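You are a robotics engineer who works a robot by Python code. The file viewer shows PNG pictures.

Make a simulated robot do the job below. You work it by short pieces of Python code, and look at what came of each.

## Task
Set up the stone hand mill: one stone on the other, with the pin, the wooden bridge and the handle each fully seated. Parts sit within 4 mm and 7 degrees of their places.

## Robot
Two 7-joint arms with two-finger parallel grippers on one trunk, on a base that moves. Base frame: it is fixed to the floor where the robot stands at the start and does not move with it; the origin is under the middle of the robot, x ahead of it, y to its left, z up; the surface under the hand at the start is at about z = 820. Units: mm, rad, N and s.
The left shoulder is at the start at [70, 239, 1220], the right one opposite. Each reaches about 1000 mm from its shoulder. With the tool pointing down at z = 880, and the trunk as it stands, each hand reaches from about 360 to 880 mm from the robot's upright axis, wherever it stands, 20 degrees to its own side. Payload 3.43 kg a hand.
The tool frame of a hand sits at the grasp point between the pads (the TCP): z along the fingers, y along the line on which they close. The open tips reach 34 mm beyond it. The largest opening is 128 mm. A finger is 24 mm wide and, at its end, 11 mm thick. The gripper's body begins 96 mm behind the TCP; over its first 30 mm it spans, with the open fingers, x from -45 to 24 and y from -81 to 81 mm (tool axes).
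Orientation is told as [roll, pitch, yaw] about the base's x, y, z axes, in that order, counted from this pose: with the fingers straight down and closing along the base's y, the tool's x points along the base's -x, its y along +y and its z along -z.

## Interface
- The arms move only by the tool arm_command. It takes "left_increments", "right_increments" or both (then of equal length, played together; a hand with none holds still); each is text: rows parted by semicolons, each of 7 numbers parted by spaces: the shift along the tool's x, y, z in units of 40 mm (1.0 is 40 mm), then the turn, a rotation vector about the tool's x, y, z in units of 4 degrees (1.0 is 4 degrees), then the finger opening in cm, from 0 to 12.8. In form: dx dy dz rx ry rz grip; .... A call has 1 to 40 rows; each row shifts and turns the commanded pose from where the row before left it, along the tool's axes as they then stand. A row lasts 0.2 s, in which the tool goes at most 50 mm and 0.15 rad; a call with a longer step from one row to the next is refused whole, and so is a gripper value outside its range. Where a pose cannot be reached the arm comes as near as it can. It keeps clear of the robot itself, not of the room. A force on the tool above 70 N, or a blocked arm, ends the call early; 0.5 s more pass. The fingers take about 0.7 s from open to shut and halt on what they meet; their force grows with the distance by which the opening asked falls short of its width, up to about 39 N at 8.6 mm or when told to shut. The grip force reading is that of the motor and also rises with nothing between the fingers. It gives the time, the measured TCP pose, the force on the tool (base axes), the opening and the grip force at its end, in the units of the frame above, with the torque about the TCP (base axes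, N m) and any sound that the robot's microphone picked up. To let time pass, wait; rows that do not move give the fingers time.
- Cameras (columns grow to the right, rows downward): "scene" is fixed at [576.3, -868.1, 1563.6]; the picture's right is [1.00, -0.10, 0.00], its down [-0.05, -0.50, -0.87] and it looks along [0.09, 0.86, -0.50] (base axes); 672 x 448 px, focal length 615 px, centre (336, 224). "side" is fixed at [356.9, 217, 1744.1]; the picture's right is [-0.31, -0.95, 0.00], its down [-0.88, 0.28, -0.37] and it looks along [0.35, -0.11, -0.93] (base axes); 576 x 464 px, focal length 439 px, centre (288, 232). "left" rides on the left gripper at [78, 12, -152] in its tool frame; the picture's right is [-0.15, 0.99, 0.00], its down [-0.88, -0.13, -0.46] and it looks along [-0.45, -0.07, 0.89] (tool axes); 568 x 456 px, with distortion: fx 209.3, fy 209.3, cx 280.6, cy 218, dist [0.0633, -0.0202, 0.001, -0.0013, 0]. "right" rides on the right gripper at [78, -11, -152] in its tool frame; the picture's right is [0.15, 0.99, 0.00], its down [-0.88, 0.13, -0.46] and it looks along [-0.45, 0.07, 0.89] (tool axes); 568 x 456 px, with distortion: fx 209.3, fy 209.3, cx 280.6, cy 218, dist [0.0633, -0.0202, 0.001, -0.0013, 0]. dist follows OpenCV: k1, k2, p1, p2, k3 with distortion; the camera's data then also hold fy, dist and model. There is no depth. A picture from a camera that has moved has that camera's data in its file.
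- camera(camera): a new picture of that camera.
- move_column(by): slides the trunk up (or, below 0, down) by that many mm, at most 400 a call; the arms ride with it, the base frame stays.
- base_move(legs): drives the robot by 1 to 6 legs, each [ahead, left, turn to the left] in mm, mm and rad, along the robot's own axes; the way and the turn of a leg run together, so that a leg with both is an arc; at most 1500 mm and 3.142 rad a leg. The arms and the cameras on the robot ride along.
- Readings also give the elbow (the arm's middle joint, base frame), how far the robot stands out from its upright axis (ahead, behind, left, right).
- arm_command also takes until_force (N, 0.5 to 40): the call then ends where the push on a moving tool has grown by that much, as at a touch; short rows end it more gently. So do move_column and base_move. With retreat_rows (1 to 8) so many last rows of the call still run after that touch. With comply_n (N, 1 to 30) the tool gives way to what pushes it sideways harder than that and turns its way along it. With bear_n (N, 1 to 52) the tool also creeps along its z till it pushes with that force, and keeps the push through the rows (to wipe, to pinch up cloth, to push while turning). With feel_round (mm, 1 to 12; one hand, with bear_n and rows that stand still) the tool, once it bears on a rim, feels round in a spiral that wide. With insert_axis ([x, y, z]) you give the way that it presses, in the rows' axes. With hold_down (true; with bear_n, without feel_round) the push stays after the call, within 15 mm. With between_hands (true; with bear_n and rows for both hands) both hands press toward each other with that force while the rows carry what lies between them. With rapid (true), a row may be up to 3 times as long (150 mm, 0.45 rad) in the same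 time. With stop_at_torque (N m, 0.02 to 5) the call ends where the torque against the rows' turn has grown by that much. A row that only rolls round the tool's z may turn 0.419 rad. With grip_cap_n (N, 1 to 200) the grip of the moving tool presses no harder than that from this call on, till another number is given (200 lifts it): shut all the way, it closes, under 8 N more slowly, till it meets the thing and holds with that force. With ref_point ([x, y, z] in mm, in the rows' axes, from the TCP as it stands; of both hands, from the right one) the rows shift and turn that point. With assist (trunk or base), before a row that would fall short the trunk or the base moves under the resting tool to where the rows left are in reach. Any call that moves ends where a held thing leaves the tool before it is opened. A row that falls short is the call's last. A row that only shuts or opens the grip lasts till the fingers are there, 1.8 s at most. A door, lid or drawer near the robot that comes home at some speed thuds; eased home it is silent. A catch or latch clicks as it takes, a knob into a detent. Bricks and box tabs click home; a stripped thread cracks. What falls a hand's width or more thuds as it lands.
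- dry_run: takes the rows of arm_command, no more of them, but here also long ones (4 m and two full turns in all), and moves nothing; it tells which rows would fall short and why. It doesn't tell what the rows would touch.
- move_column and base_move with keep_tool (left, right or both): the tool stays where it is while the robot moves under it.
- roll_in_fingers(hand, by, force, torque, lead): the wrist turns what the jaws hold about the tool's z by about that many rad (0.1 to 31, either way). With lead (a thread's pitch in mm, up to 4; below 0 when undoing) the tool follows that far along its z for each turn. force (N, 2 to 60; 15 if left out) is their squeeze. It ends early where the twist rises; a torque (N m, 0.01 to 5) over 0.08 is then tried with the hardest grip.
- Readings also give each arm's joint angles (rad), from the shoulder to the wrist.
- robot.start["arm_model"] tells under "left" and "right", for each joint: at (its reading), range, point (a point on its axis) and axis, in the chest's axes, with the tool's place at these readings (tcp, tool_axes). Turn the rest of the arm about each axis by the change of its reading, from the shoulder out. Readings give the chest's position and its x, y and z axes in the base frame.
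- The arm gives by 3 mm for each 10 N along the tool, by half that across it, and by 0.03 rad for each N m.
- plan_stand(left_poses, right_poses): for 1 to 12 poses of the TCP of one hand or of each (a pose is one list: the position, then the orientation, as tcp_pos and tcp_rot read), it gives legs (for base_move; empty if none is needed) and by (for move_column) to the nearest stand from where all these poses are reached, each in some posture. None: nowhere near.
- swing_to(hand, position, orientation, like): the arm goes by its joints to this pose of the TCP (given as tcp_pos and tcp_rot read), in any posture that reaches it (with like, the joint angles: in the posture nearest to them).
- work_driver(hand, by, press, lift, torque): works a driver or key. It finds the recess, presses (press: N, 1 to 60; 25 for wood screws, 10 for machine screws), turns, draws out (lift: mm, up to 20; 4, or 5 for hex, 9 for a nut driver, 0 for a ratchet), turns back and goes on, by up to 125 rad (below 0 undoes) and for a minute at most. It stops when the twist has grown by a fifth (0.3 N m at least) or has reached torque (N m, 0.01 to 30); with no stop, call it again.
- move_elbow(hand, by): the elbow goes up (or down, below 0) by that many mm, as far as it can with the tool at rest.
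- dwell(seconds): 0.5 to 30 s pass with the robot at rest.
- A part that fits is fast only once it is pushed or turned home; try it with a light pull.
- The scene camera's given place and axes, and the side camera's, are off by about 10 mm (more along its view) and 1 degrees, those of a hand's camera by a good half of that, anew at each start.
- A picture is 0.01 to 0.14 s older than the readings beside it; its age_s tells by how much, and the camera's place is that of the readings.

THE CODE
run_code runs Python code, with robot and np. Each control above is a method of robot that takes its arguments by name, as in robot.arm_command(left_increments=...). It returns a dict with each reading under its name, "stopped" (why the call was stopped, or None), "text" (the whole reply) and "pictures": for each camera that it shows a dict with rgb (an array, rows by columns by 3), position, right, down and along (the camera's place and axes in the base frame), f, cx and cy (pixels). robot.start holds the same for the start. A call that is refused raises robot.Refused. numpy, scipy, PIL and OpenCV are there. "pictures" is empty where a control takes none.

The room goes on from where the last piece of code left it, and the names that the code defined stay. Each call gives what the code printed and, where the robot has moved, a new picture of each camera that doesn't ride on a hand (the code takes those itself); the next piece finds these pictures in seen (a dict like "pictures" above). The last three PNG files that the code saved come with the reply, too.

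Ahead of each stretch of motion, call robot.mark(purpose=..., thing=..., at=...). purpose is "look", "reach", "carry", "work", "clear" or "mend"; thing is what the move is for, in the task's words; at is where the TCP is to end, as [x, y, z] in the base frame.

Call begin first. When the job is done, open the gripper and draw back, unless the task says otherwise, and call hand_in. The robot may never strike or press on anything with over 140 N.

Request:
begin()

```text
The code runs in /workdir/runs/start0.
clock: 0.0
left_tcp_pos: [643.6, 377.9, 1111.3]
left_tcp_rot: [0.0, 0.002, -0.001]
left_wrist_force: [-0.2, -0.2, 0.5]
left_wrist_torque: [-0.07, 0.0, 0.02]
left_gripper_width: 128.0
left_finger_force: 0.0
left_joint angles: [1.48, 0.84, -1.056, 1.536, 1.485, -2.012, 0.66]
left_elbow: [375.8, 538.8, 1205.7]
right_tcp_pos: [499.6, -153.5, 1144.8]
right_tcp_rot: [0.001, 0.002, 0.0]
right_wrist_force: [0.4, -1.2, -0.6]
right_wrist_torque: [0.01, -0.01, -0.04]
right_gripper_width: 128.0
right_finger_force: 0.1
right_joint angles: [1.71, 0.639, -1.269, 2.044, -1.29, 1.855, -1.679]
right_elbow: [427.1, -468.1, 1280.7]
trunk travel left (down, up): [-700.0, 240.0]
robot x, y, heading: [-1.8, 2.9, -0.001]
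stands out: [702.0, 299.0, 625.0, 546.0]
chest position: [5.6, 1.2, 1220.1]
chest axes: [[1.0, 0.0, -0.0043], [0.0, 1.0, -0.0006], [0.0043, 0.0006, 1.0]]
at 0 s; pictures: scene, side
```

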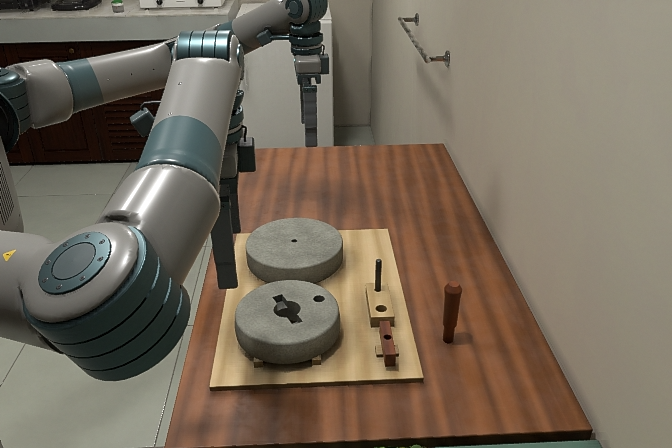

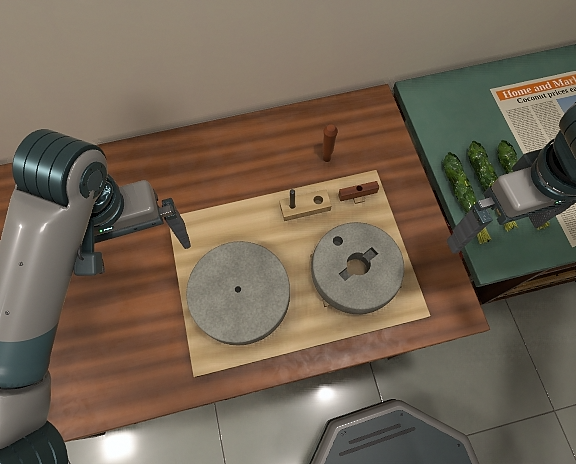

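```python
import cv2, json
from PIL import Image
print(robot.start.keys())
print({k:(v if k!='pictures' and k!='text' else None) for k,v in robot.start.items()})
P=robot.start['pictures']
for k,p in P.items(): print(k,{a:b for a,b in p.items() if a!='rgb'})
def crop(p,box,s,name):
    im=Image.fromarray(p['rgb'] if isinstance(p,dict) else p).crop(box)
    im=im.resize((im.width*s,im.height*s),Image.LANCZOS); im.save(name)
crop(P['scene'],(200,200,480,400),5,'a.png')
crop(P['side'],(170,110,440,385),5,'b.png')
L=robot.camera(camera='left'); R=robot.camera(camera='right')
Image.fromarray(np.hstack([L['pictures']['left']['rgb'],R['pictures']['right']['rgb']])).save('c.png')
print(L['text'])
print({a:b for a,b in L['pictures']['left'].items() if a!='rgb'})
```

```text
dict_keys(['stopped', 'text', 'clock', 'left_tcp_pos', 'left_tcp_rot', 'left_wrist_force', 'left_wrist_torque', 'left_gripper_width', 'left_finger_force', 'left_joint angles', 'left_elbow', 'right_tcp_pos', 'right_tcp_rot', 'right_wrist_force', 'right_wrist_torque', 'right_gripper_width', 'right_finger_force', 'right_joint angles', 'right_elbow', 'trunk travel left (down, up)', 'robot x, y, heading', 'stands out', 'chest position', 'chest axes', 'pictures', 'arm_model'])
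{'stopped': None, 'text': None, 'clock': 0.0, 'left_tcp_pos': [643.6, 377.9, 1111.3], 'left_tcp_rot': [0.0, 0.002, -0.001], 'left_wrist_force': [-0.2, -0.2, 0.5], 'left_wrist_torque': [-0.07, 0.0, 0.02], 'left_gripper_width': 128.0, 'left_finger_force': 0.0, 'left_joint angles': [1.48, 0.84, -1.056, 1.536, 1.485, -2.012, 0.66], 'left_elbow': [375.8, 538.8, 1205.7], 'right_tcp_pos': [499.6, -153.5, 1144.8], 'right_tcp_rot': [0.001, 0.002, 0.0], 'right_wrist_force': [0.4, -1.2, -0.6], 'right_wrist_torque': [0.01, -0.01, -0.04], 'right_gripper_width': 128.0, 'right_finger_force': 0.1, 'right_joint angles': [1.71, 0.639, -1.269, 2.044, -1.29, 1.855, -1.679], 'right_elbow': [427.1, -468.1, 1280.7], 'trunk travel left (down, up)': [-700.0, 240.0], 'robot x, y, heading': [-1.8, 2.9, -0.001], 'stands out': [702.0, 299.0, 625.0, 546.0], 'chest position': [5.6, 1.2, 1220.1], 'chest axes': [[1.0, 0.0, -0.0043], [0.0, 1.0, -0.0006], [0.0043, 0.0006, 1.0]], 'pictures': None, 'arm_model': {'left': {'at': [1.48074, 0.83985, -1.0561, 1.53502, 1.48528, -2.01236, 0.66008], 'range': [[-1.15192, 2.96706], [-0.40143, 2.56563], [-2.56563, 2.56563], [0.03491, 2.51327], [-2.86234, 2.86234], [-2.00713, 2.00713], [-3.00197, 3.00197]], 'point': [[64.8, 162.5, 0.7], [64.8, 238.7, 0.8], [150.2, 334.4, -6.5], [372.1, 538.7, -9.3], [469.6, 503.9, 34.9], [632.4, 377.0, 133.8], [632.8, 377.1, 78.8]], 'axis': [[0.0, -1.0, -0.0006], [0.0857, -0.0006, 0.9963], [-0.6651, -0.7446, 0.0567], [0.2906, -0.3281, -0.8989], [-0.7112, 0.5544, -0.4322], [-0.613, -0.7901, -0.0049], [-0.0072, -0.0005, 1.0]], 'slides': [False, False, False, False, False, False, False], 'tcp': [634.1, 377.2, -102.2], 'tool_axes': [[-1.0, -0.0002, -0.0072], [-0.0002, 1.0, 0.0005], [0.0072, 0.0005, -1.0]]}, 'right': {'at': [1.71077, 0.63897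, -1.26973, 2.04361, -1.28927, 1.85563, -1.67953], 'range': [[-1.15192, 2.96706], [-0.40143, 2.56563], [-2.56563, 2.56563], [0.03491, 2.51327], [-2.86234, 2.86234], [-2.00713, 2.00713], [-3.00197, 3.00197]], 'point': [[64.8, -164.0, 0.5], [64.8, -240.2, 0.5], [166.8, -316.9, 15.3], [422.1, -470.7, 62.0], [463.9, -373.9, 101.4], [487.3, -155.6, 165.9], [487.7, -155.5, 110.9]], 'axis': [[0.0, -1.0, -0.0006], [0.1437, 0.0006, -0.9896], [0.7943, -0.5965, 0.115], [-0.3123, -0.2386, 0.9195], [0.1021, 0.9539, 0.2822], [-0.9941, 0.1086, -0.0074], [0.0075, 0.0005, -1.0]], 'slides': [False, False, False, False, False, False, False], 'tcp': [489.0, -155.4, -70.0], 'tool_axes': [[-1.0, 0.0, -0.0075], [0.0, 1.0, 0.0005], [0.0075, 0.0005, -1.0]]}}}
scene {'position': array([ 576.3, -868.1, 1563.6]), 'right': array([ 0.9951, -0.099 ,  0.    ]), 'down': array([-0.0493, -0.4961, -0.8668]), 'along': array([ 0.0858,  0.8626, -0.4986]), 'f': 615.4, 'cx': 336.0, 'cy': 224.0, 'age_s': 0.103}
right {'position': array([ 422.5, -165.6, 1297.7]), 'right': array([-0.1451,  0.9894, -0.0012]), 'down': array([0.8808, 0.1297, 0.4552]), 'along': array([ 0.4505,  0.065 , -0.8904]), 'f': 209.3, 'cx': 280.6, 'cy': 218.0, 'fy': 209.3, 'dist': array([ 0.0633, -0.0202,  0.001 , -0.0013,  0.    ]), 'model': 'radial', 'age_s': 0.101}
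left {'position': array([ 565.5,  389.7, 1262.7]), 'right': array([ 1.458e-01,  9.894e-01, -6.000e-04]), 'down': array([ 0.881 , -0.1296,  0.455 ]), 'along': array([ 0.4501, -0.0668, -0.8905]), 'f': 209.3, 'cx': 280.6, 'cy': 218.0, 'fy': 209.3, 'dist': array([ 0.0633, -0.0202,  0.001 , -0.0013,  0.    ]), 'model': 'radial', 'age_s': 0.104}
side {'position': array([ 356.9,  217. , 1744.1]), 'right': array([-0.3065, -0.9519,  0.    ]), 'down': array([-0.8843,  0.2847, -0.3701]), 'along': array([ 0.3523, -0.1134, -0.929 ]), 'f': 438.9, 'cx': 288.0, 'cy': 232.0, 'age_s': 0.094}
taken
{'position': array([ 565.5,  389.7, 1262.7]), 'right': array([ 1.458e-01,  9.894e-01, -6.000e-04]), 'down': array([ 0.881 , -0.1296,  0.455 ]), 'along': array([ 0.4501, -0.0668, -0.8905]), 'f': 209.3, 'cx': 280.6, 'cy': 218.0, 'fy': 209.3, 'dist': array([ 0.0633, -0.0202,  0.001 , -0.0013,  0.    ]), 'model': 'radial', 'age_s': 0.104}
at 0 s; pictures: a.png, b.png, c.png
```

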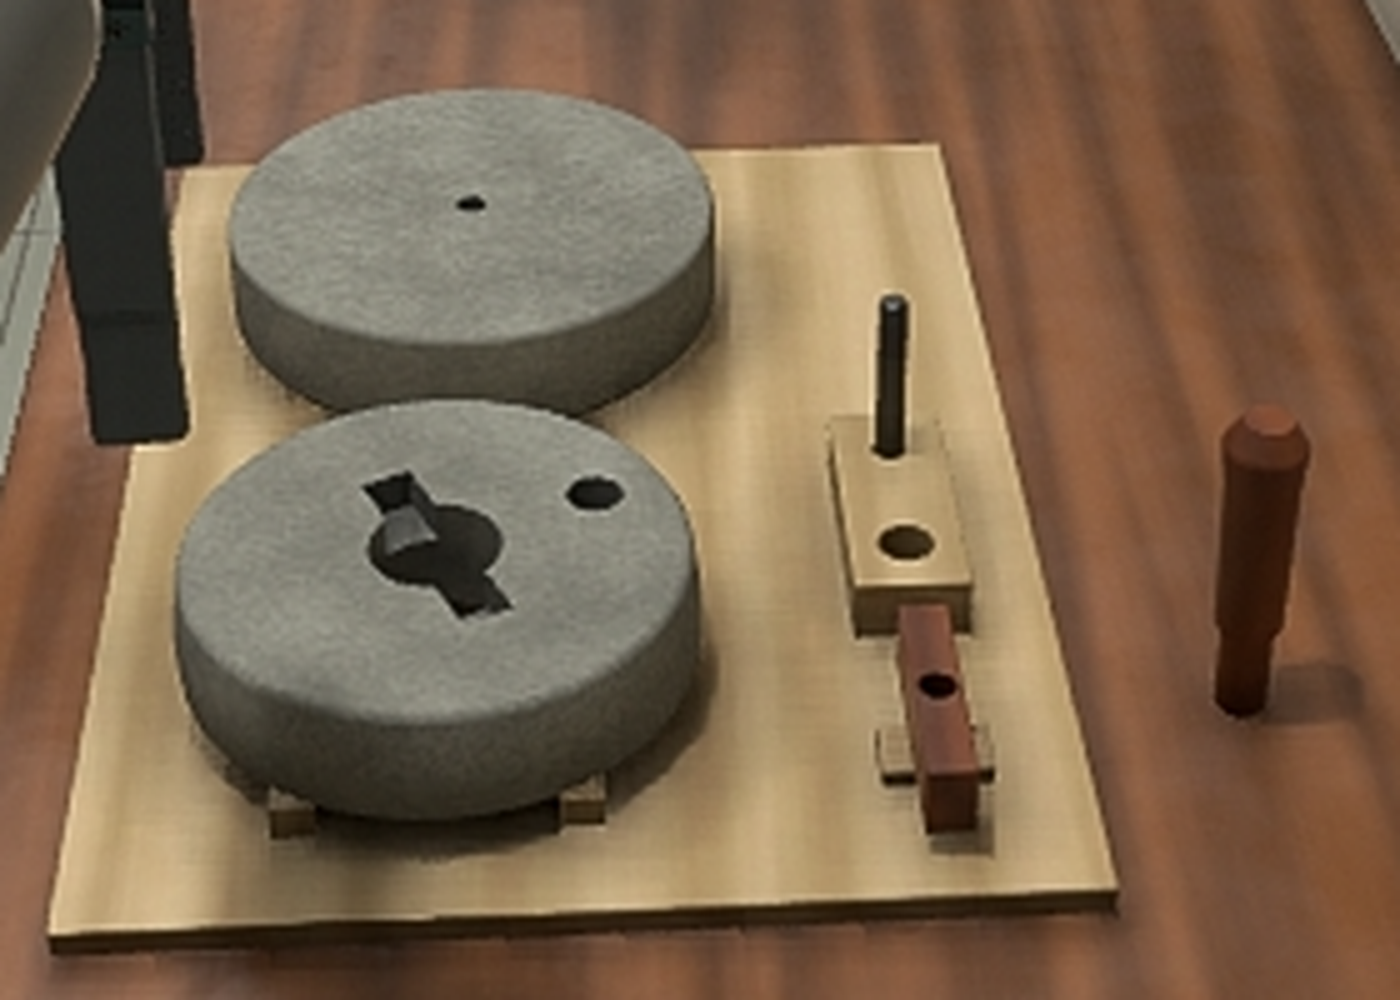

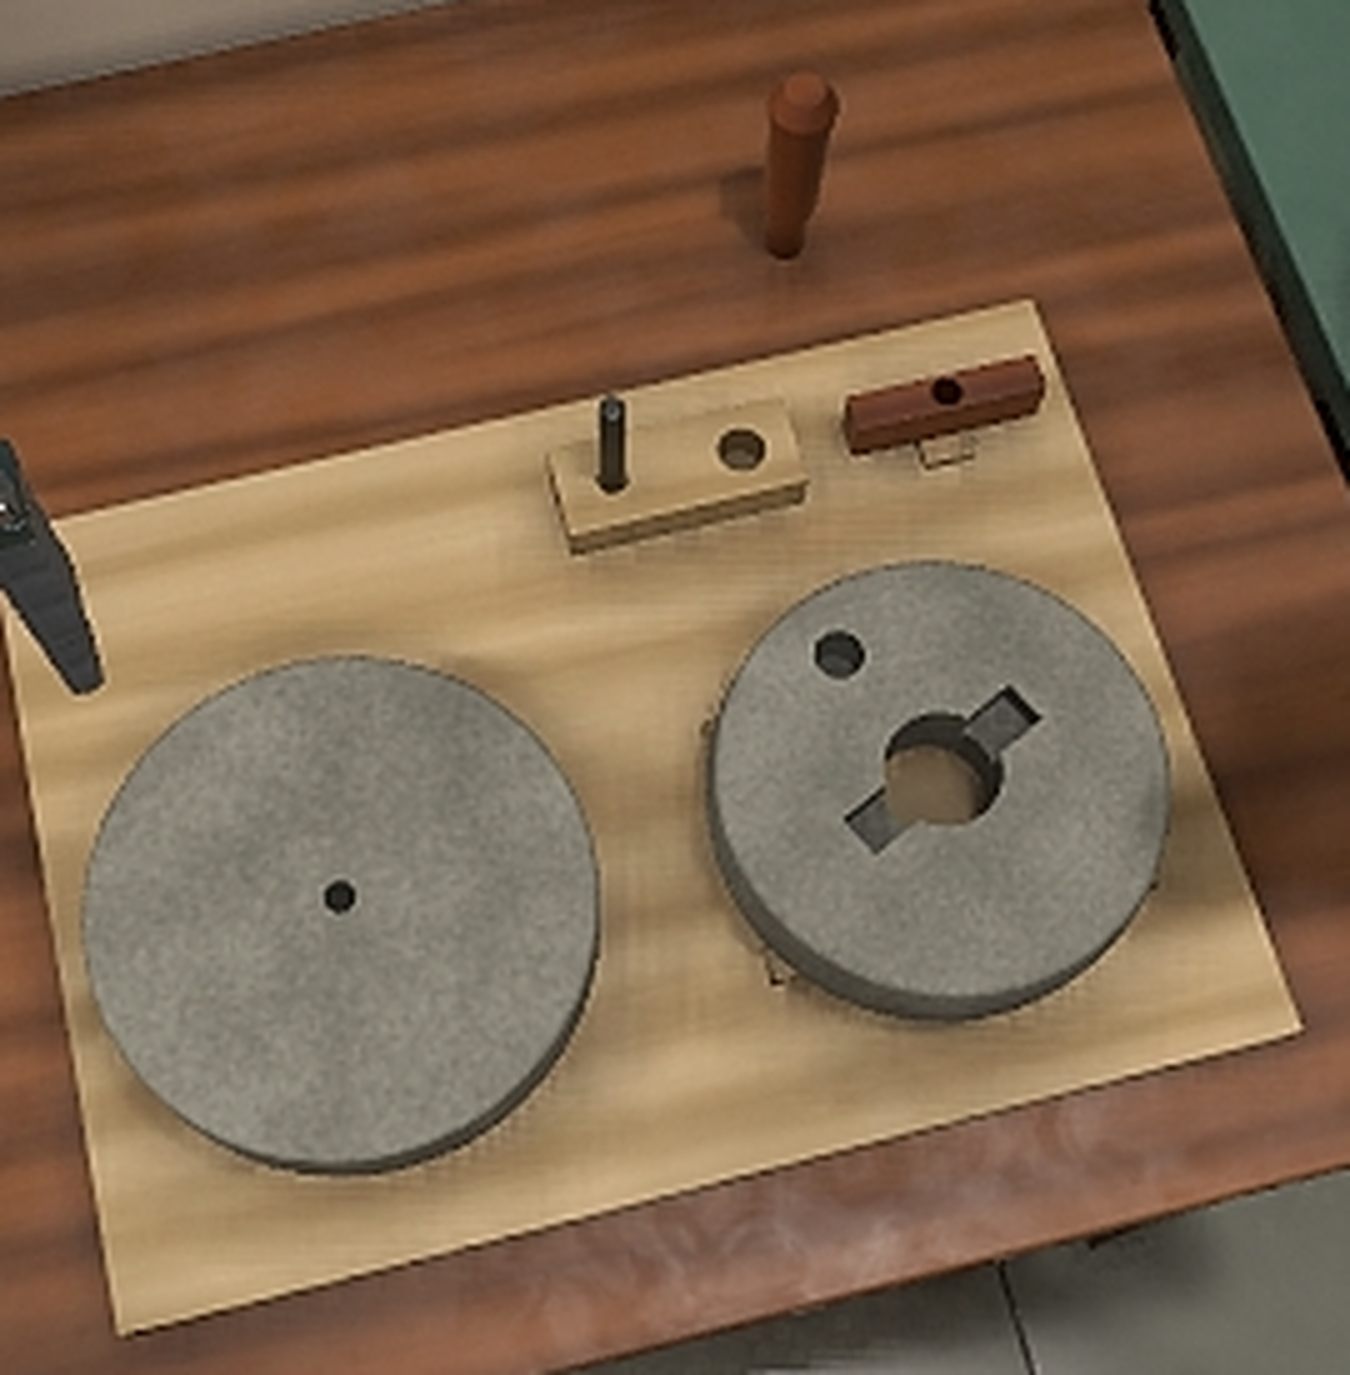

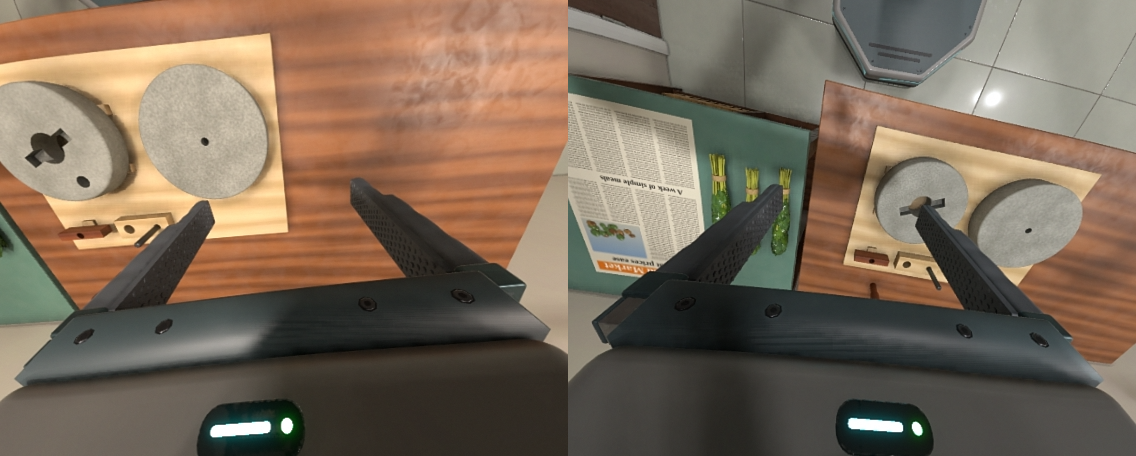

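```python
L0=L['pictures']['left']; R0=R['pictures']['right']; S0=P['scene']; D0=P['side']
crop(L0,(0,20,300,270),5,'a.png')
crop(R0,(260,110,550,310),5,'b.png')
```

```text
at 0 s; pictures: a.png, b.png
```

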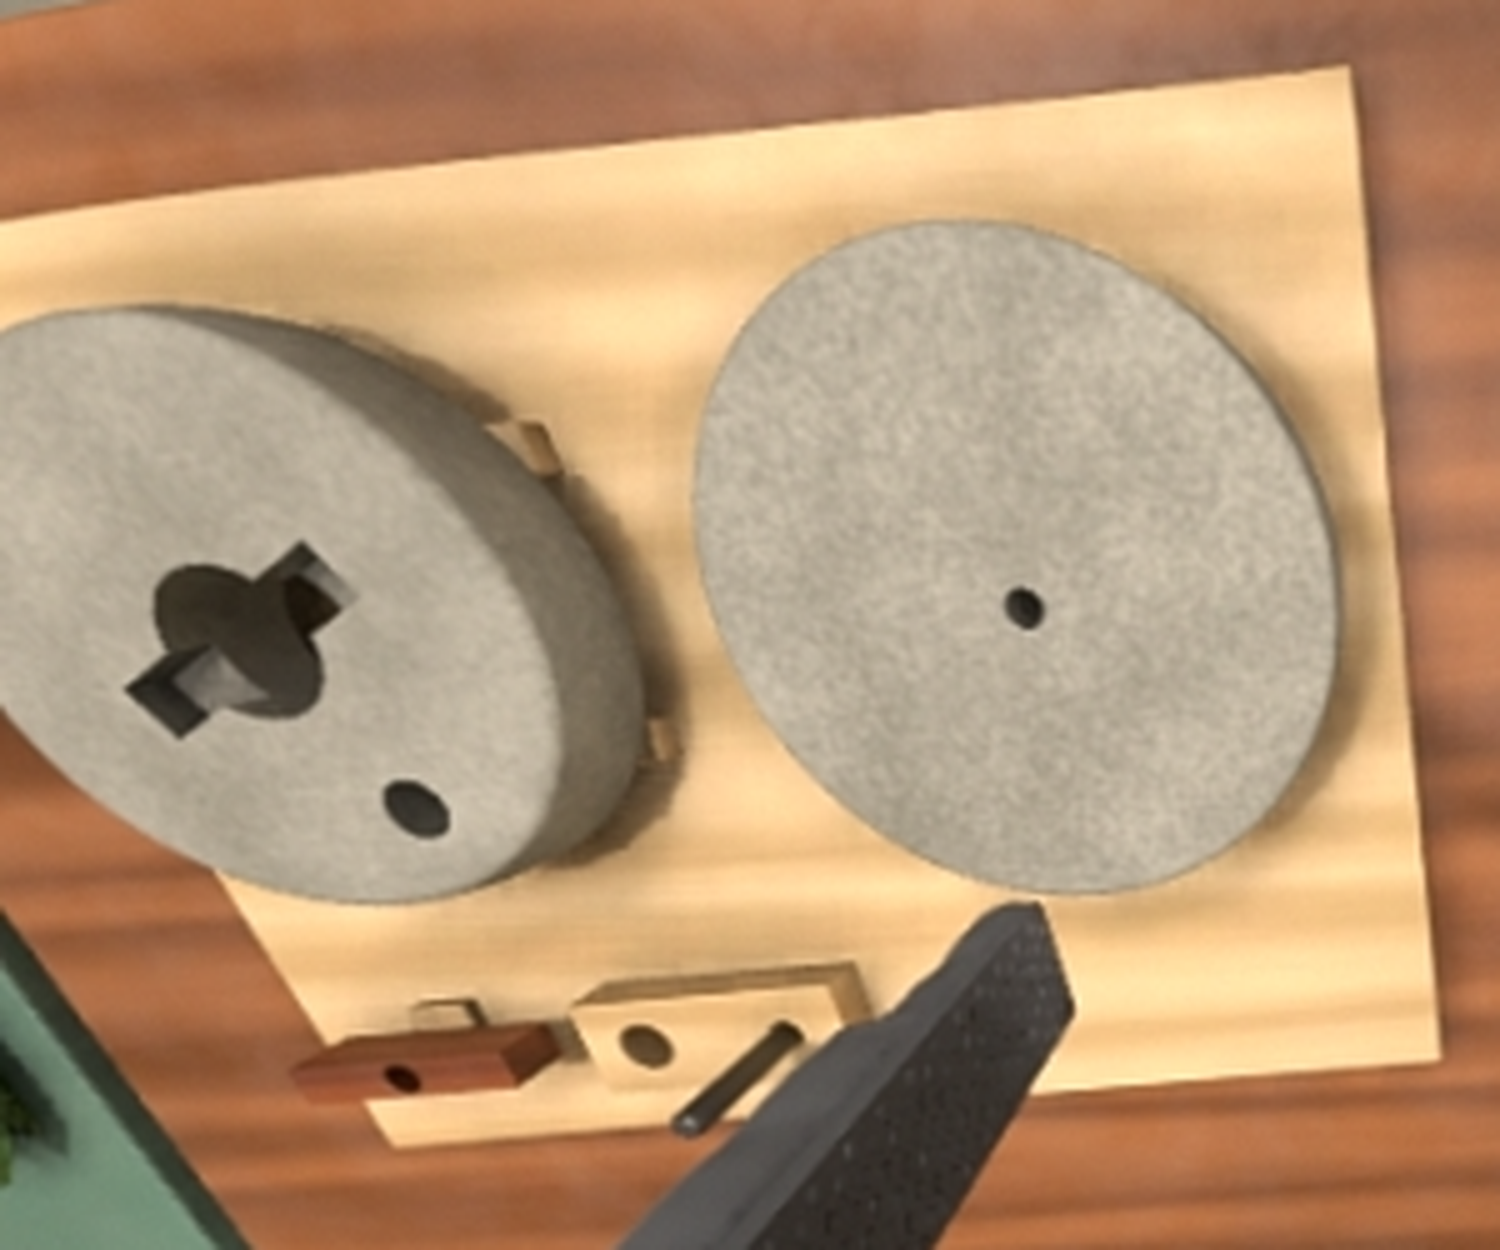

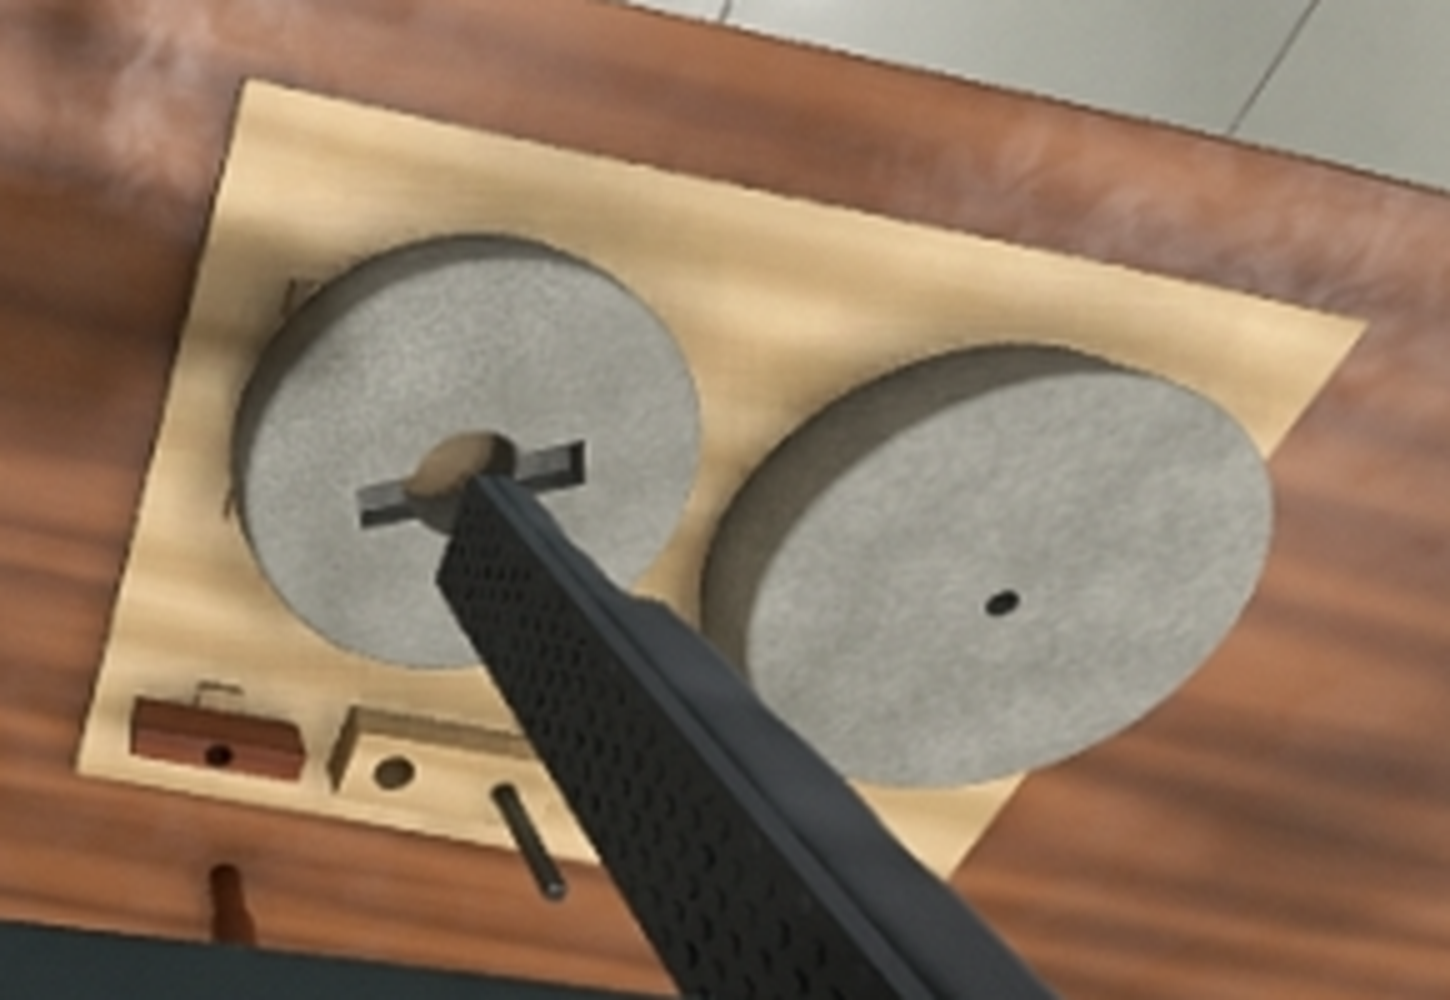

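```python
from scipy.optimize import least_squares
from scipy.spatial.transform import Rotation as Rot
def camR(p): 
    M=np.array([p['right'],p['down'],p['along']],float)
    u,s,vt=np.linalg.svd(M); return u@vt
def proj(p,X,d=np.zeros(6)):
    # d: rotvec (cam axes), translation (cam axes)
    X=np.atleast_2d(X)
    Xc=(X-p['position'])@camR(p).T
    Xc=Rot.from_rotvec(d[:3]).apply(Xc-d[3:6])
    x=Xc[:,0]/Xc[:,2]; y=Xc[:,1]/Xc[:,2]
    if 'dist' in p:
        k1,k2,p1,p2,k3=p['dist']; r2=x*x+y*y
        f=1+k1*r2+k2*r2*r2+k3*r2**3
        x,y=x*f+2*p1*x*y+p2*(r2+2*x*x), y*f+p1*(r2+2*y*y)+2*p2*x*y
    return np.stack([p['f']*x+p['cx'],p.get('fy',p['f'])*y+p['cy']],1)
def ray(p,uv,d=np.zeros(6)):
    uv=np.atleast_2d(np.array(uv,float))
    if 'dist' in p:
        K=np.array([[p['f'],0,p['cx']],[0,p['fy'],p['cy']],[0,0,1]])
        xy=cv2.undistortPointsIter(uv.reshape(-1,1,2),K,np.array(p['dist']),None,None,(3,100,1e-9)).reshape(-1,2)
    else: xy=(uv-[p['cx'],p['cy']])/p['f']
    v=np.c_[xy,np.ones(len(xy))]
    v=Rot.from_rotvec(d[:3]).inv().apply(v)@camR(p)
    return p['position']+d[3:6]@camR(p), v
def onz(p,uv,z,d=np.zeros(6)):
    o,v=ray(p,uv,d); return o+v*((z-o[2])/v[:,2])[:,None]
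def cc(off,s,dd): return {k:np.array(off)+np.array(v)/s for k,v in dd.items()}
obs=[('scene',S0,cc((200,200),5,dict(bed=(471,203),hh=(595,493),pt=(893,302),pb=(890,452),ho=(906,542),bh=(938,685),ht=(1270,422),hb=(1242,700),c00=(49,937),c10=(1117,890),c11=(939,145),c01=(183,169),s01=(362,488),s11=(410,471),s00=(462,619),s10=(513,606)))),
('side',D0,cc((170,110),5,dict(bed=(340,896),hh=(840,654),pt=(612,408),pb=(613,484),ho=(742,449),bh=(947,390),ht=(804,91),hb=(785,243),c00=(1303,1027),c10=(1032,298),c01=(120,1335),s11=(845,821),s01=(876,854),s10=(1008,685),s00=(1042,716)))),
('left',L0,cc((0,20),5,dict(bed=(1024,608),hh=(416,809),pt=(686,1126),pb=(787,1035),ho=(646,1046),bh=(402,1079),c01=(1350,65),c11=(1441,1058),c10=(395,1147),s01=(302,540),s11=(358,596),s00=(124,689),s10=(181,740)))),
('right',R0,cc((260,110),5,dict(bed=(1002,603),pt=(554,890),pb=(504,793),ho=(394,772),bh=(218,755),hb=(225,877),c00=(248,79),c01=(1368,323),c10=(77,770),s01=(585,439),s11=(584,483),s00=(357,489),s10=(361,528))))]
cams=['scene','side','left','right']
def bundle(obs,extra=None,verbose=True,sig=0.4):
    names=sorted({k for o in obs for k in o[2]})
    x0=np.r_[np.zeros(24),np.tile([700,100,860.],len(names))]
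    def res(x):
        D={c:x[6*i:6*i+6] for i,c in enumerate(cams)}
        X={n:x[24+3*i:27+3*i] for i,n in enumerate(names)}
        r=[]
        for c,p,o in obs:
            ks=list(o); r.append(((proj(p,np.array([X[k] for k in ks]),D[c])-np.array([o[k] for k in ks]))/sig).ravel())
        for c in cams:
            s=1 if c in('scene','side') else .55
            r.append(D[c]/(s*np.array([.011,.011,.011,6,6,10])))
        if extra: r.append(np.array(extra(X,D)))
        return np.concatenate(r)
    s=least_squares(res,x0,x_scale=np.r_[np.tile([.01]*3+[5]*3,4),np.ones(3*len(names))*5],loss='soft_l1',f_scale=2)
    x=s.x
    D={c:x[6*i:6*i+6] for i,c in enumerate(cams)}
    X={n:x[24+3*i:27+3*i] for i,n in enumerate(names)}
    C=np.linalg.inv(s.jac.T@s.jac); sd=np.sqrt(np.diag(C))
    if verbose:
        for c in cams: print(c,np.round(np.degrees(D[c][:3]),2),np.round(D[c][3:],1))
        for i,n in enumerate(names): print(n,np.round(X[n],1),np.round(sd[24+3*i:27+3*i],1))
        for c,p,o in obs:
            ks=list(o); e=proj(p,np.array([X[k] for k in ks]),D[c])-np.array([o[k] for k in ks]); print(c,'rms',np.sqrt((e**2).mean()).round(2),ks[np.argmax((e**2).sum(1))],np.abs(e).max().round(2))
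    return X,D
def ex(X,D):
    z=[X[k][2] for k in('c00','c01','c10','c11')]
    z2=[X[k][2] for k in('s00','s01','s10','s11','hh')]
    return list((np.array(z)-np.mean(z))/.3)+list((np.array(z2)-np.mean(z2))/.3)+list((X['pt'][:2]-X['pb'][:2])/1)+list((X['ht'][:2]-X['hb'][:2])/1)
X,D=bundle(obs,ex)
```

```text
scene [-0.17  0.04 -0.59] [-2.  -4.8 -2.8]
side [-0.06  0.87  0.33] [ 0.9  2.6 -0.8]
left [-0.1   0.22 -0.14] [-0.1  1.4  3.5]
right [-0.5  -0.22  0.25] [-0.1 -0.6  1.2]
bed [595.6 256.9 888.6] [3.  2.7 4.5]
bh [741.4 -58.3 874.4] [3.2 2.8 4.5]
c00 [ 438.2 -105.3  837.4] [2.8 2.7 4.7]
c01 [464.8 387.6 837.5] [3.1 3.2 4.7]
c10 [ 791.3 -124.5  837.5] [3.5 3.  4.7]
c11 [818.9 368.2 837.4] [3.9 3.4 4.7]
hb [860.3 -26.3 829.5] [3.7 3.  4.8]
hh [630.7  34.2 897.2] [2.9 2.5 4.3]
ho [746.2  35.7 863.7] [3.3 2.6 4.6]
ht [860.1 -26.1 952.3] [3.6 2.9 4.2]
pb [749.7  94.8 862.7] [3.3 2.6 4.6]
pt [749.7  94.6 931.6] [3.2 2.6 4.2]
s00 [580.  -34.4 897.4] [2.8 2.5 4.3]
s01 [546.3  49.1 897.1] [2.8 2.4 4.3]
s10 [597.6 -27.3 897.2] [2.8 2.5 4.3]
s11 [563.8  56.  897.2] [2.8 2.4 4.3]
scene rms 0.21 s00 0.79
side rms 0.22 pb 0.8
left rms 0.09 c10 0.27
right rms 0.24 s10 0.52
at 0 s; pictures: none, as the robot has not moved
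```

```python
def ortho(p,d,z,xr,yr,s=4):
    # picture: up=+x, left=+y
    xs=np.arange(xr[1],xr[0],-1/s)-.5/s; ys=np.arange(yr[1],yr[0],-1/s)-.5/s
    YY,XX=np.meshgrid(ys,xs)
    uv=proj(p,np.c_[XX.ravel(),YY.ravel(),np.full(XX.size,z)],d)-0.5
    return cv2.remap(p['rgb'],uv[:,0].reshape(XX.shape).astype('f4'),uv[:,1].reshape(XX.shape).astype('f4'),cv2.INTER_CUBIC)
def grid(im,xr,yr,s,step=20):
    im=im.copy()
    for x in range(int(np.ceil(xr[0]/step))*step,int(xr[1]),step):
        r=int((xr[1]-x)*s); cv2.line(im,(0,r),(12,r),(0,255,255),1); cv2.putText(im,str(x),(14,r+4),0,.4,(0,255,255),1)
    for y in range(int(np.ceil(yr[0]/step))*step,int(yr[1]),step):
        c=int((yr[1]-y)*s); cv2.line(im,(c,0),(c,12),(0,255,255),1); cv2.putText(im,str(y),(c-12,24),0,.4,(0,255,255),1)
    return im
def rim(name,p,d,pts,off,z,s=5):
    W=onz(p,np.array(off)+np.array(pts)/s,z,d)[:,:2]
    r=least_squares(lambda c:np.linalg.norm(W-c[:2],axis=1)-c[2],np.r_[W.mean(0),50]); print(name,r.x.round(1),r.fun.round(1))
rim('runner side',D0,D['side'],[(713,770),(930,561),(1170,790),(950,997),(780,615),(1100,630)],(170,110),897.2)
rim('runner scene',S0,D['scene'],[(177,585),(450,399),(695,565),(430,724),(280,440),(620,440)],(200,200),897.2)
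rim('bed side',D0,D['side'],[(83,915),(340,656),(598,900),(340,1163)],(170,110),888.6)
rim('bed left',L0,D['left'],[(693,500),(960,219),(1338,600),(1085,894)],(0,20),888.6)
rim('eye side',D0,D['side'],[(885,770),(940,712),(1004,775),(948,825)],(170,110),897.2)
rim('eye left',L0,D['left'],[(154,610),(200,563),(325,675),(278,718)],(0,20),897.2)
rim('hh side',D0,D['side'],[(815,654),(840,631),(866,655),(840,678)],(170,110),897.2)
rim('bedhole side',D0,D['side'],[(324,896),(340,880),(356,896),(340,912)],(170,110),888.6)
rim('bridgehole side',D0,D['side'],[(932,390),(947,377),(963,390),(947,404)],(170,110),874.4)
print(onz(S0,np.array([200,200])+np.array([(899,606),(946,604),(979,768),(921,771)])/5,874.4,D['scene']))
xr=(440,900);yr=(-130,400)
a=grid(ortho(D0,D['side'],897.2,xr,yr,2.5),xr,yr,2.5); Image.fromarray(a).save('a.png')
# vertical profile in scene camera
def vert(p,d,c,u,hr,zr,s=6):
    hs=np.arange(hr[0],hr[1],1/s); zs=np.arange(zr[1],zr[0],-1/s)
    H,Z=np.meshgrid(hs,zs); W=np.c_[c[0]+H.ravel()*u[0],c[1]+H.ravel()*u[1],Z.ravel()]
    uv=proj(p,W,d)-.5
    im=cv2.remap(p['rgb'],uv[:,0].reshape(H.shape).astype('f4'),uv[:,1].reshape(H.shape).astype('f4'),cv2.INTER_CUBIC)
    for z in range(int(np.ceil(zr[0]/10))*10,int(zr[1]),10):
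        r=int((zr[1]-z)*s); cv2.line(im,(0,r),(12,r),(0,255,255),1); cv2.putText(im,str(z),(14,r+4),0,.4,(0,255,255),1)
    for h in range(int(np.ceil(hr[0]/10))*10,int(hr[1]),10):
        r=int((h-hr[0])*s); cv2.line(im,(r,0),(r,12),(0,255,255),1); cv2.putText(im,str(h),(r-8,24),0,.4,(0,255,255),1)
    return im
ims=[vert(S0,D['scene'],c,(1,0),(-30,30),(810,970)) for c in [X['hb'],X['pb'],(572,10.9-96),(739,-58.3-44)]]
Image.fromarray(np.hstack(ims)).save('b.png')
```

```text
runner side [571.3  12.3  91.8] [-0.2 -0.2 -0.1  0.1  0.3  0.1]
runner scene [572.5   7.6  92.1] [-0.7  0.9 -0.2  0.6  0.1 -0.7]
bed side [595.  257.2 103.1] [-0.3  0.3 -0.3  0.4]
bed left [595.2 258.4 102.5] [ 0.3 -0.3  0.3 -0.2]
eye side [571.8  10.5  23.9] [ 0.1 -0.1  0.1 -0.1]
eye left [571.8  11.5  23.9] [ 0. -0.  0. -0.]
hh side [630.4  33.9  10.4] [ 0.1 -0.1  0.1 -0.1]
bedhole side [596.  257.2   6.5] [-0.1  0.1 -0.1  0.1]
bridgehole side [741.5 -58.3   6.8] [ 0.1 -0.1  0.1 -0.1]
[[ 735.05622865  -14.24251419  874.4       ]
 [ 751.8680959   -15.05600734  874.4       ]
 [ 747.42231327 -101.20689265  874.4       ]
 [ 728.05197814 -100.46192229  874.4       ]]
at 0 s; pictures: a.png, b.png
```

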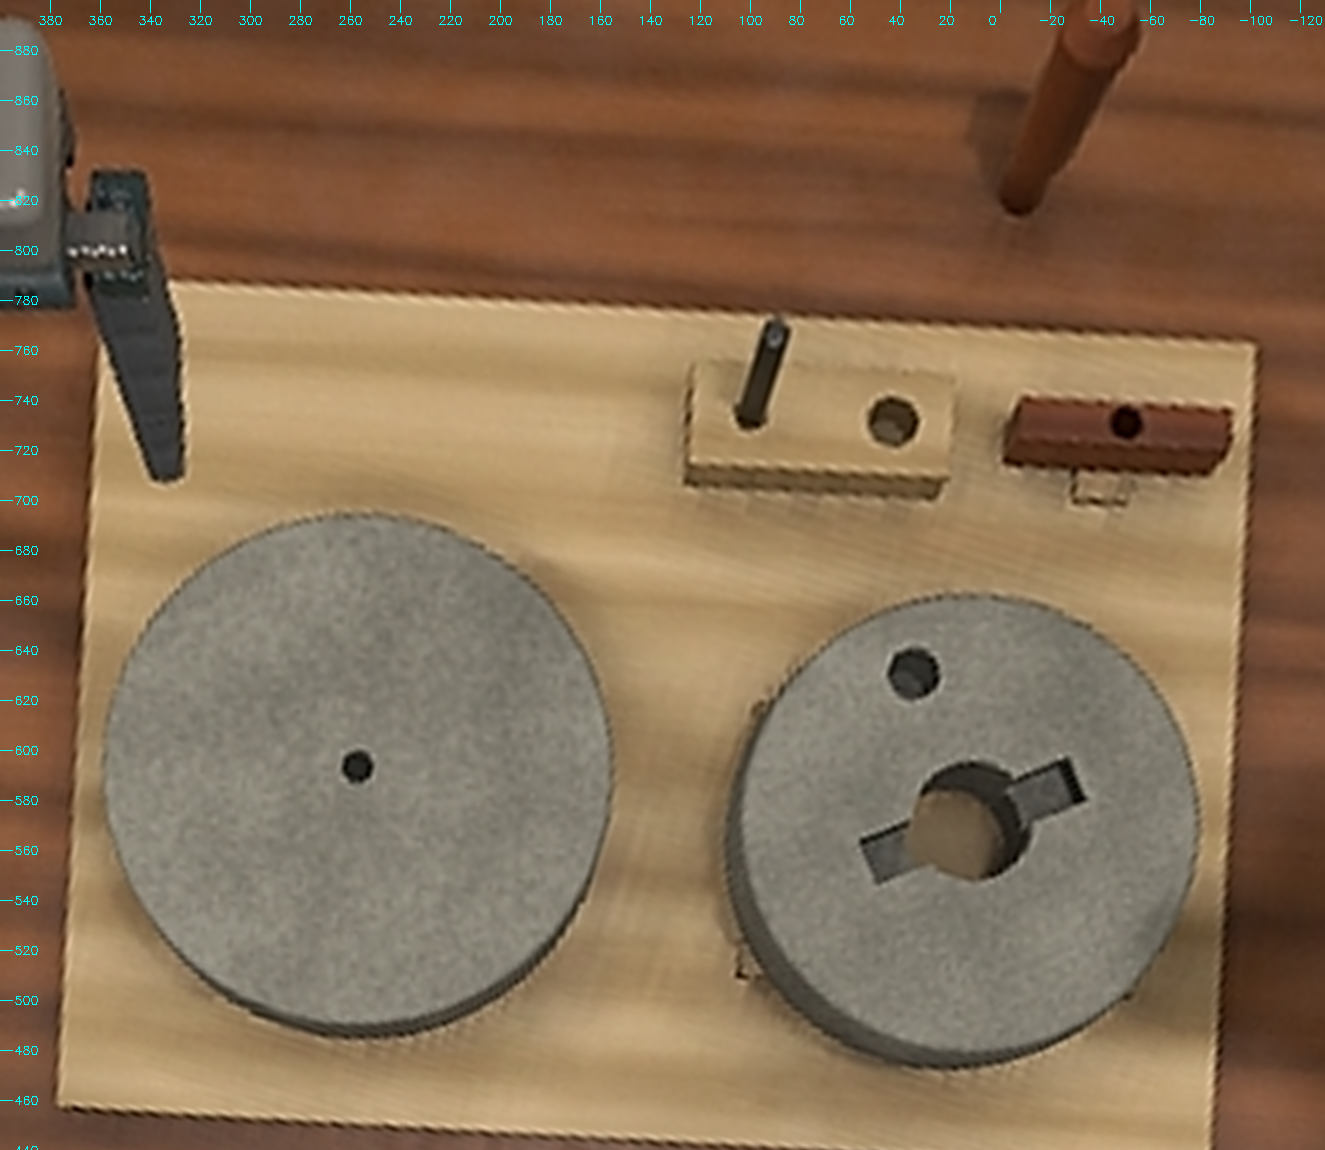

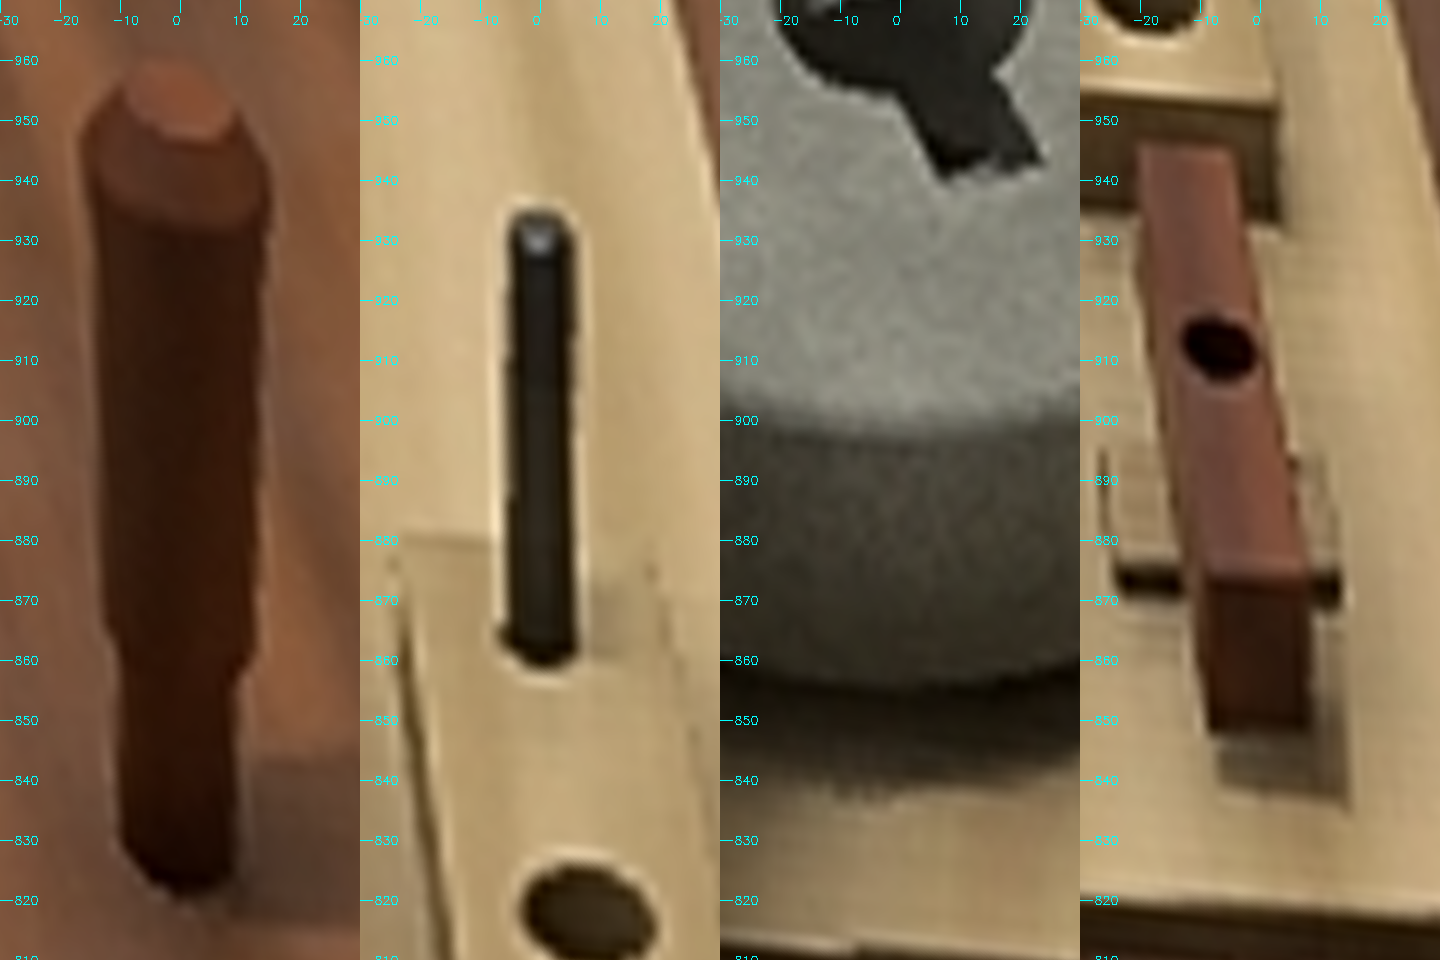

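```python
from scipy.spatial.transform import Slerp
from scipy.interpolate import PchipInterpolator, CubicSpline
np.set_printoptions(suppress=True,precision=2,linewidth=160)
R00=np.diag([-1.,1,-1])
def RM(rpy): return Rot.from_euler('xyz',rpy).as_matrix()@R00
def RD(r,p,y): return RM(np.radians([r,p,y]))
def RPY(M): return Rot.from_matrix(M@R00.T).as_euler('xyz')
st=dict(robot.start)
def pose(h,s=None):
    s=s or st
    return np.array(s[h+'_tcp_pos'],float),RM(s[h+'_tcp_rot'])
def rows_from(p0,M0,seq):
    out=[];p,M=np.array(p0,float),M0
    for q,N,g in seq:
        d=M.T@(np.array(q)-p)/40; w=np.degrees(Rot.from_matrix(M.T@N).as_rotvec())/4
        out.append(' '.join('%.4f'%v for v in np.r_[d,w])+' %.2f'%(g/10)); p,M=np.array(q,float),N
    return '; '.join(out)
def dry(**kw):
    a={h+'_increments':rows_from(*pose(h),s) for h,s in kw.items()}
    try: r=robot.dry_run(**a); print(r['text']); return r
    except robot.Refused as e: print('refused',e)
rc=np.array([571.8,10.9]); bc=np.array([595.6,257.1])
dry(left=[((750,95,1000),RD(0,0,-45),60),((750,95,940),RD(0,0,-45),60),((750,95,1030),RD(0,0,-45),60),((595,257,1020),RD(0,0,-60),60),((595,257,950),RD(0,0,-60),60)])
for yr_ in(90,-90):
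  print('right yaw',yr_)
  dry(left=[((572,101,1000),RD(0,0,-90),100),((572,101,895),RD(0,0,-90),100),((572,101,1005),RD(0,0,-90),100),((595,347,1005),RD(0,0,-90),100),((595,347,930),RD(0,0,-90),100)],
    right=[((572,-79,1000),RD(0,0,yr_),100),((572,-79,895),RD(0,0,yr_),100),((572,-79,1005),RD(0,0,yr_),100),((595,167,1005),RD(0,0,yr_),100),((595,167,930),RD(0,0,yr_),100)])
dry(right=[((741,-58,1000),RD(0,0,-90),60),((741,-58,895),RD(0,0,-90),60),((595,257,1000),RD(0,0,-70),60),((595,257,950),RD(0,0,-70),60)])
dry(right=[((860,-26,1030),RD(0,0,0),60),((860,-26,930),RD(0,0,0),60)])
dry(right=[((860,-26,1030),RD(0,-25,0),60),((860,-26,930),RD(0,-25,0),60)])
```

```text
every row is in reach
right yaw 90
right hand would fall short: row 1, 2, 3, 4, 5 (row 1: joint 7 at its end (1 is at the shoulder); short by 36.0 mm and 0.314 rad; another posture of the arm reaches the last pose; with assist the robot looks for a place from which the rows are in reach)
right yaw -90
every row is in reach
every row is in reach
right hand would fall short: row 1, 2 (row 1: the arm is stretched; short by 53.0 mm and 0.0 rad; no clear posture reaches the last pose from here; it does with the base 200.0 mm ahead and 0.0 to the left; it does with the tool turned by [0.0, -0.524, 0.0] rad about the base axes; with assist the robot looks for a place from which the rows are in reach)
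every row is in reach
at 0 s; pictures: scene, side
```

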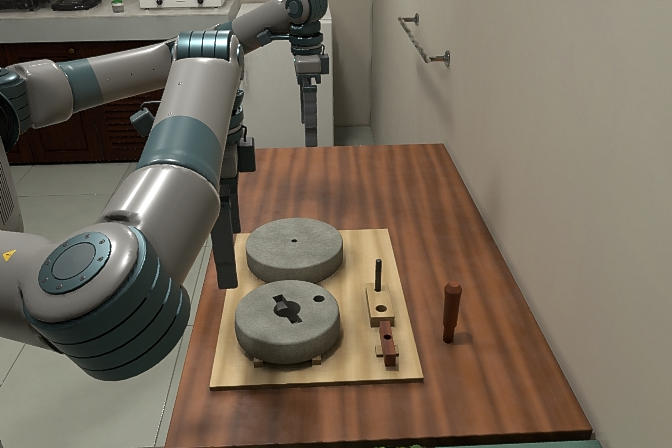

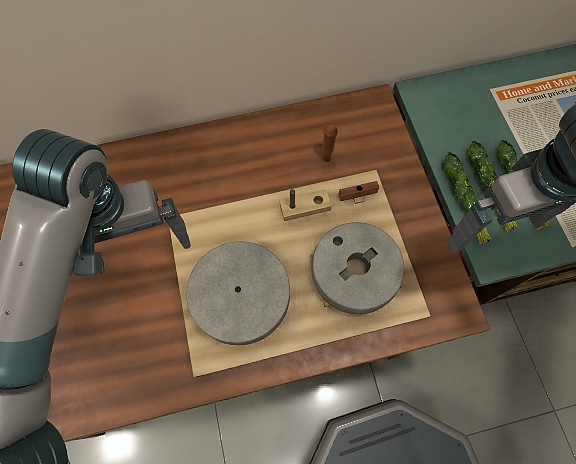

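```python
for dist in (180,165,150,130,100):
  print(dist)
  dry(left=[((572,11+dist/2,1000),RD(0,0,-90),100),((572,11+dist/2,895),RD(0,0,-90),100)],
    right=[((572,11-dist/2,1000),RD(0,0,-90),100),((572,11-dist/2,895),RD(0,0,-90),100)])
crop(S0,(110,0,350,300),4,'a.png')
crop(D0,(40,150,220,300),6,'b.png')
```

```text
180
every row is in reach
165
every row is in reach
150
every row is in reach
130
every row is in reach
100
left hand would fall short: row 1, 2 (row 1: the arm would meet the other arm; short by 21.0 mm and 0.087 rad; another posture of the arm reaches the last pose; with assist the robot looks for a place from which the rows are in reach)
at 0 s; pictures: scene, side, a.png, b.png
```

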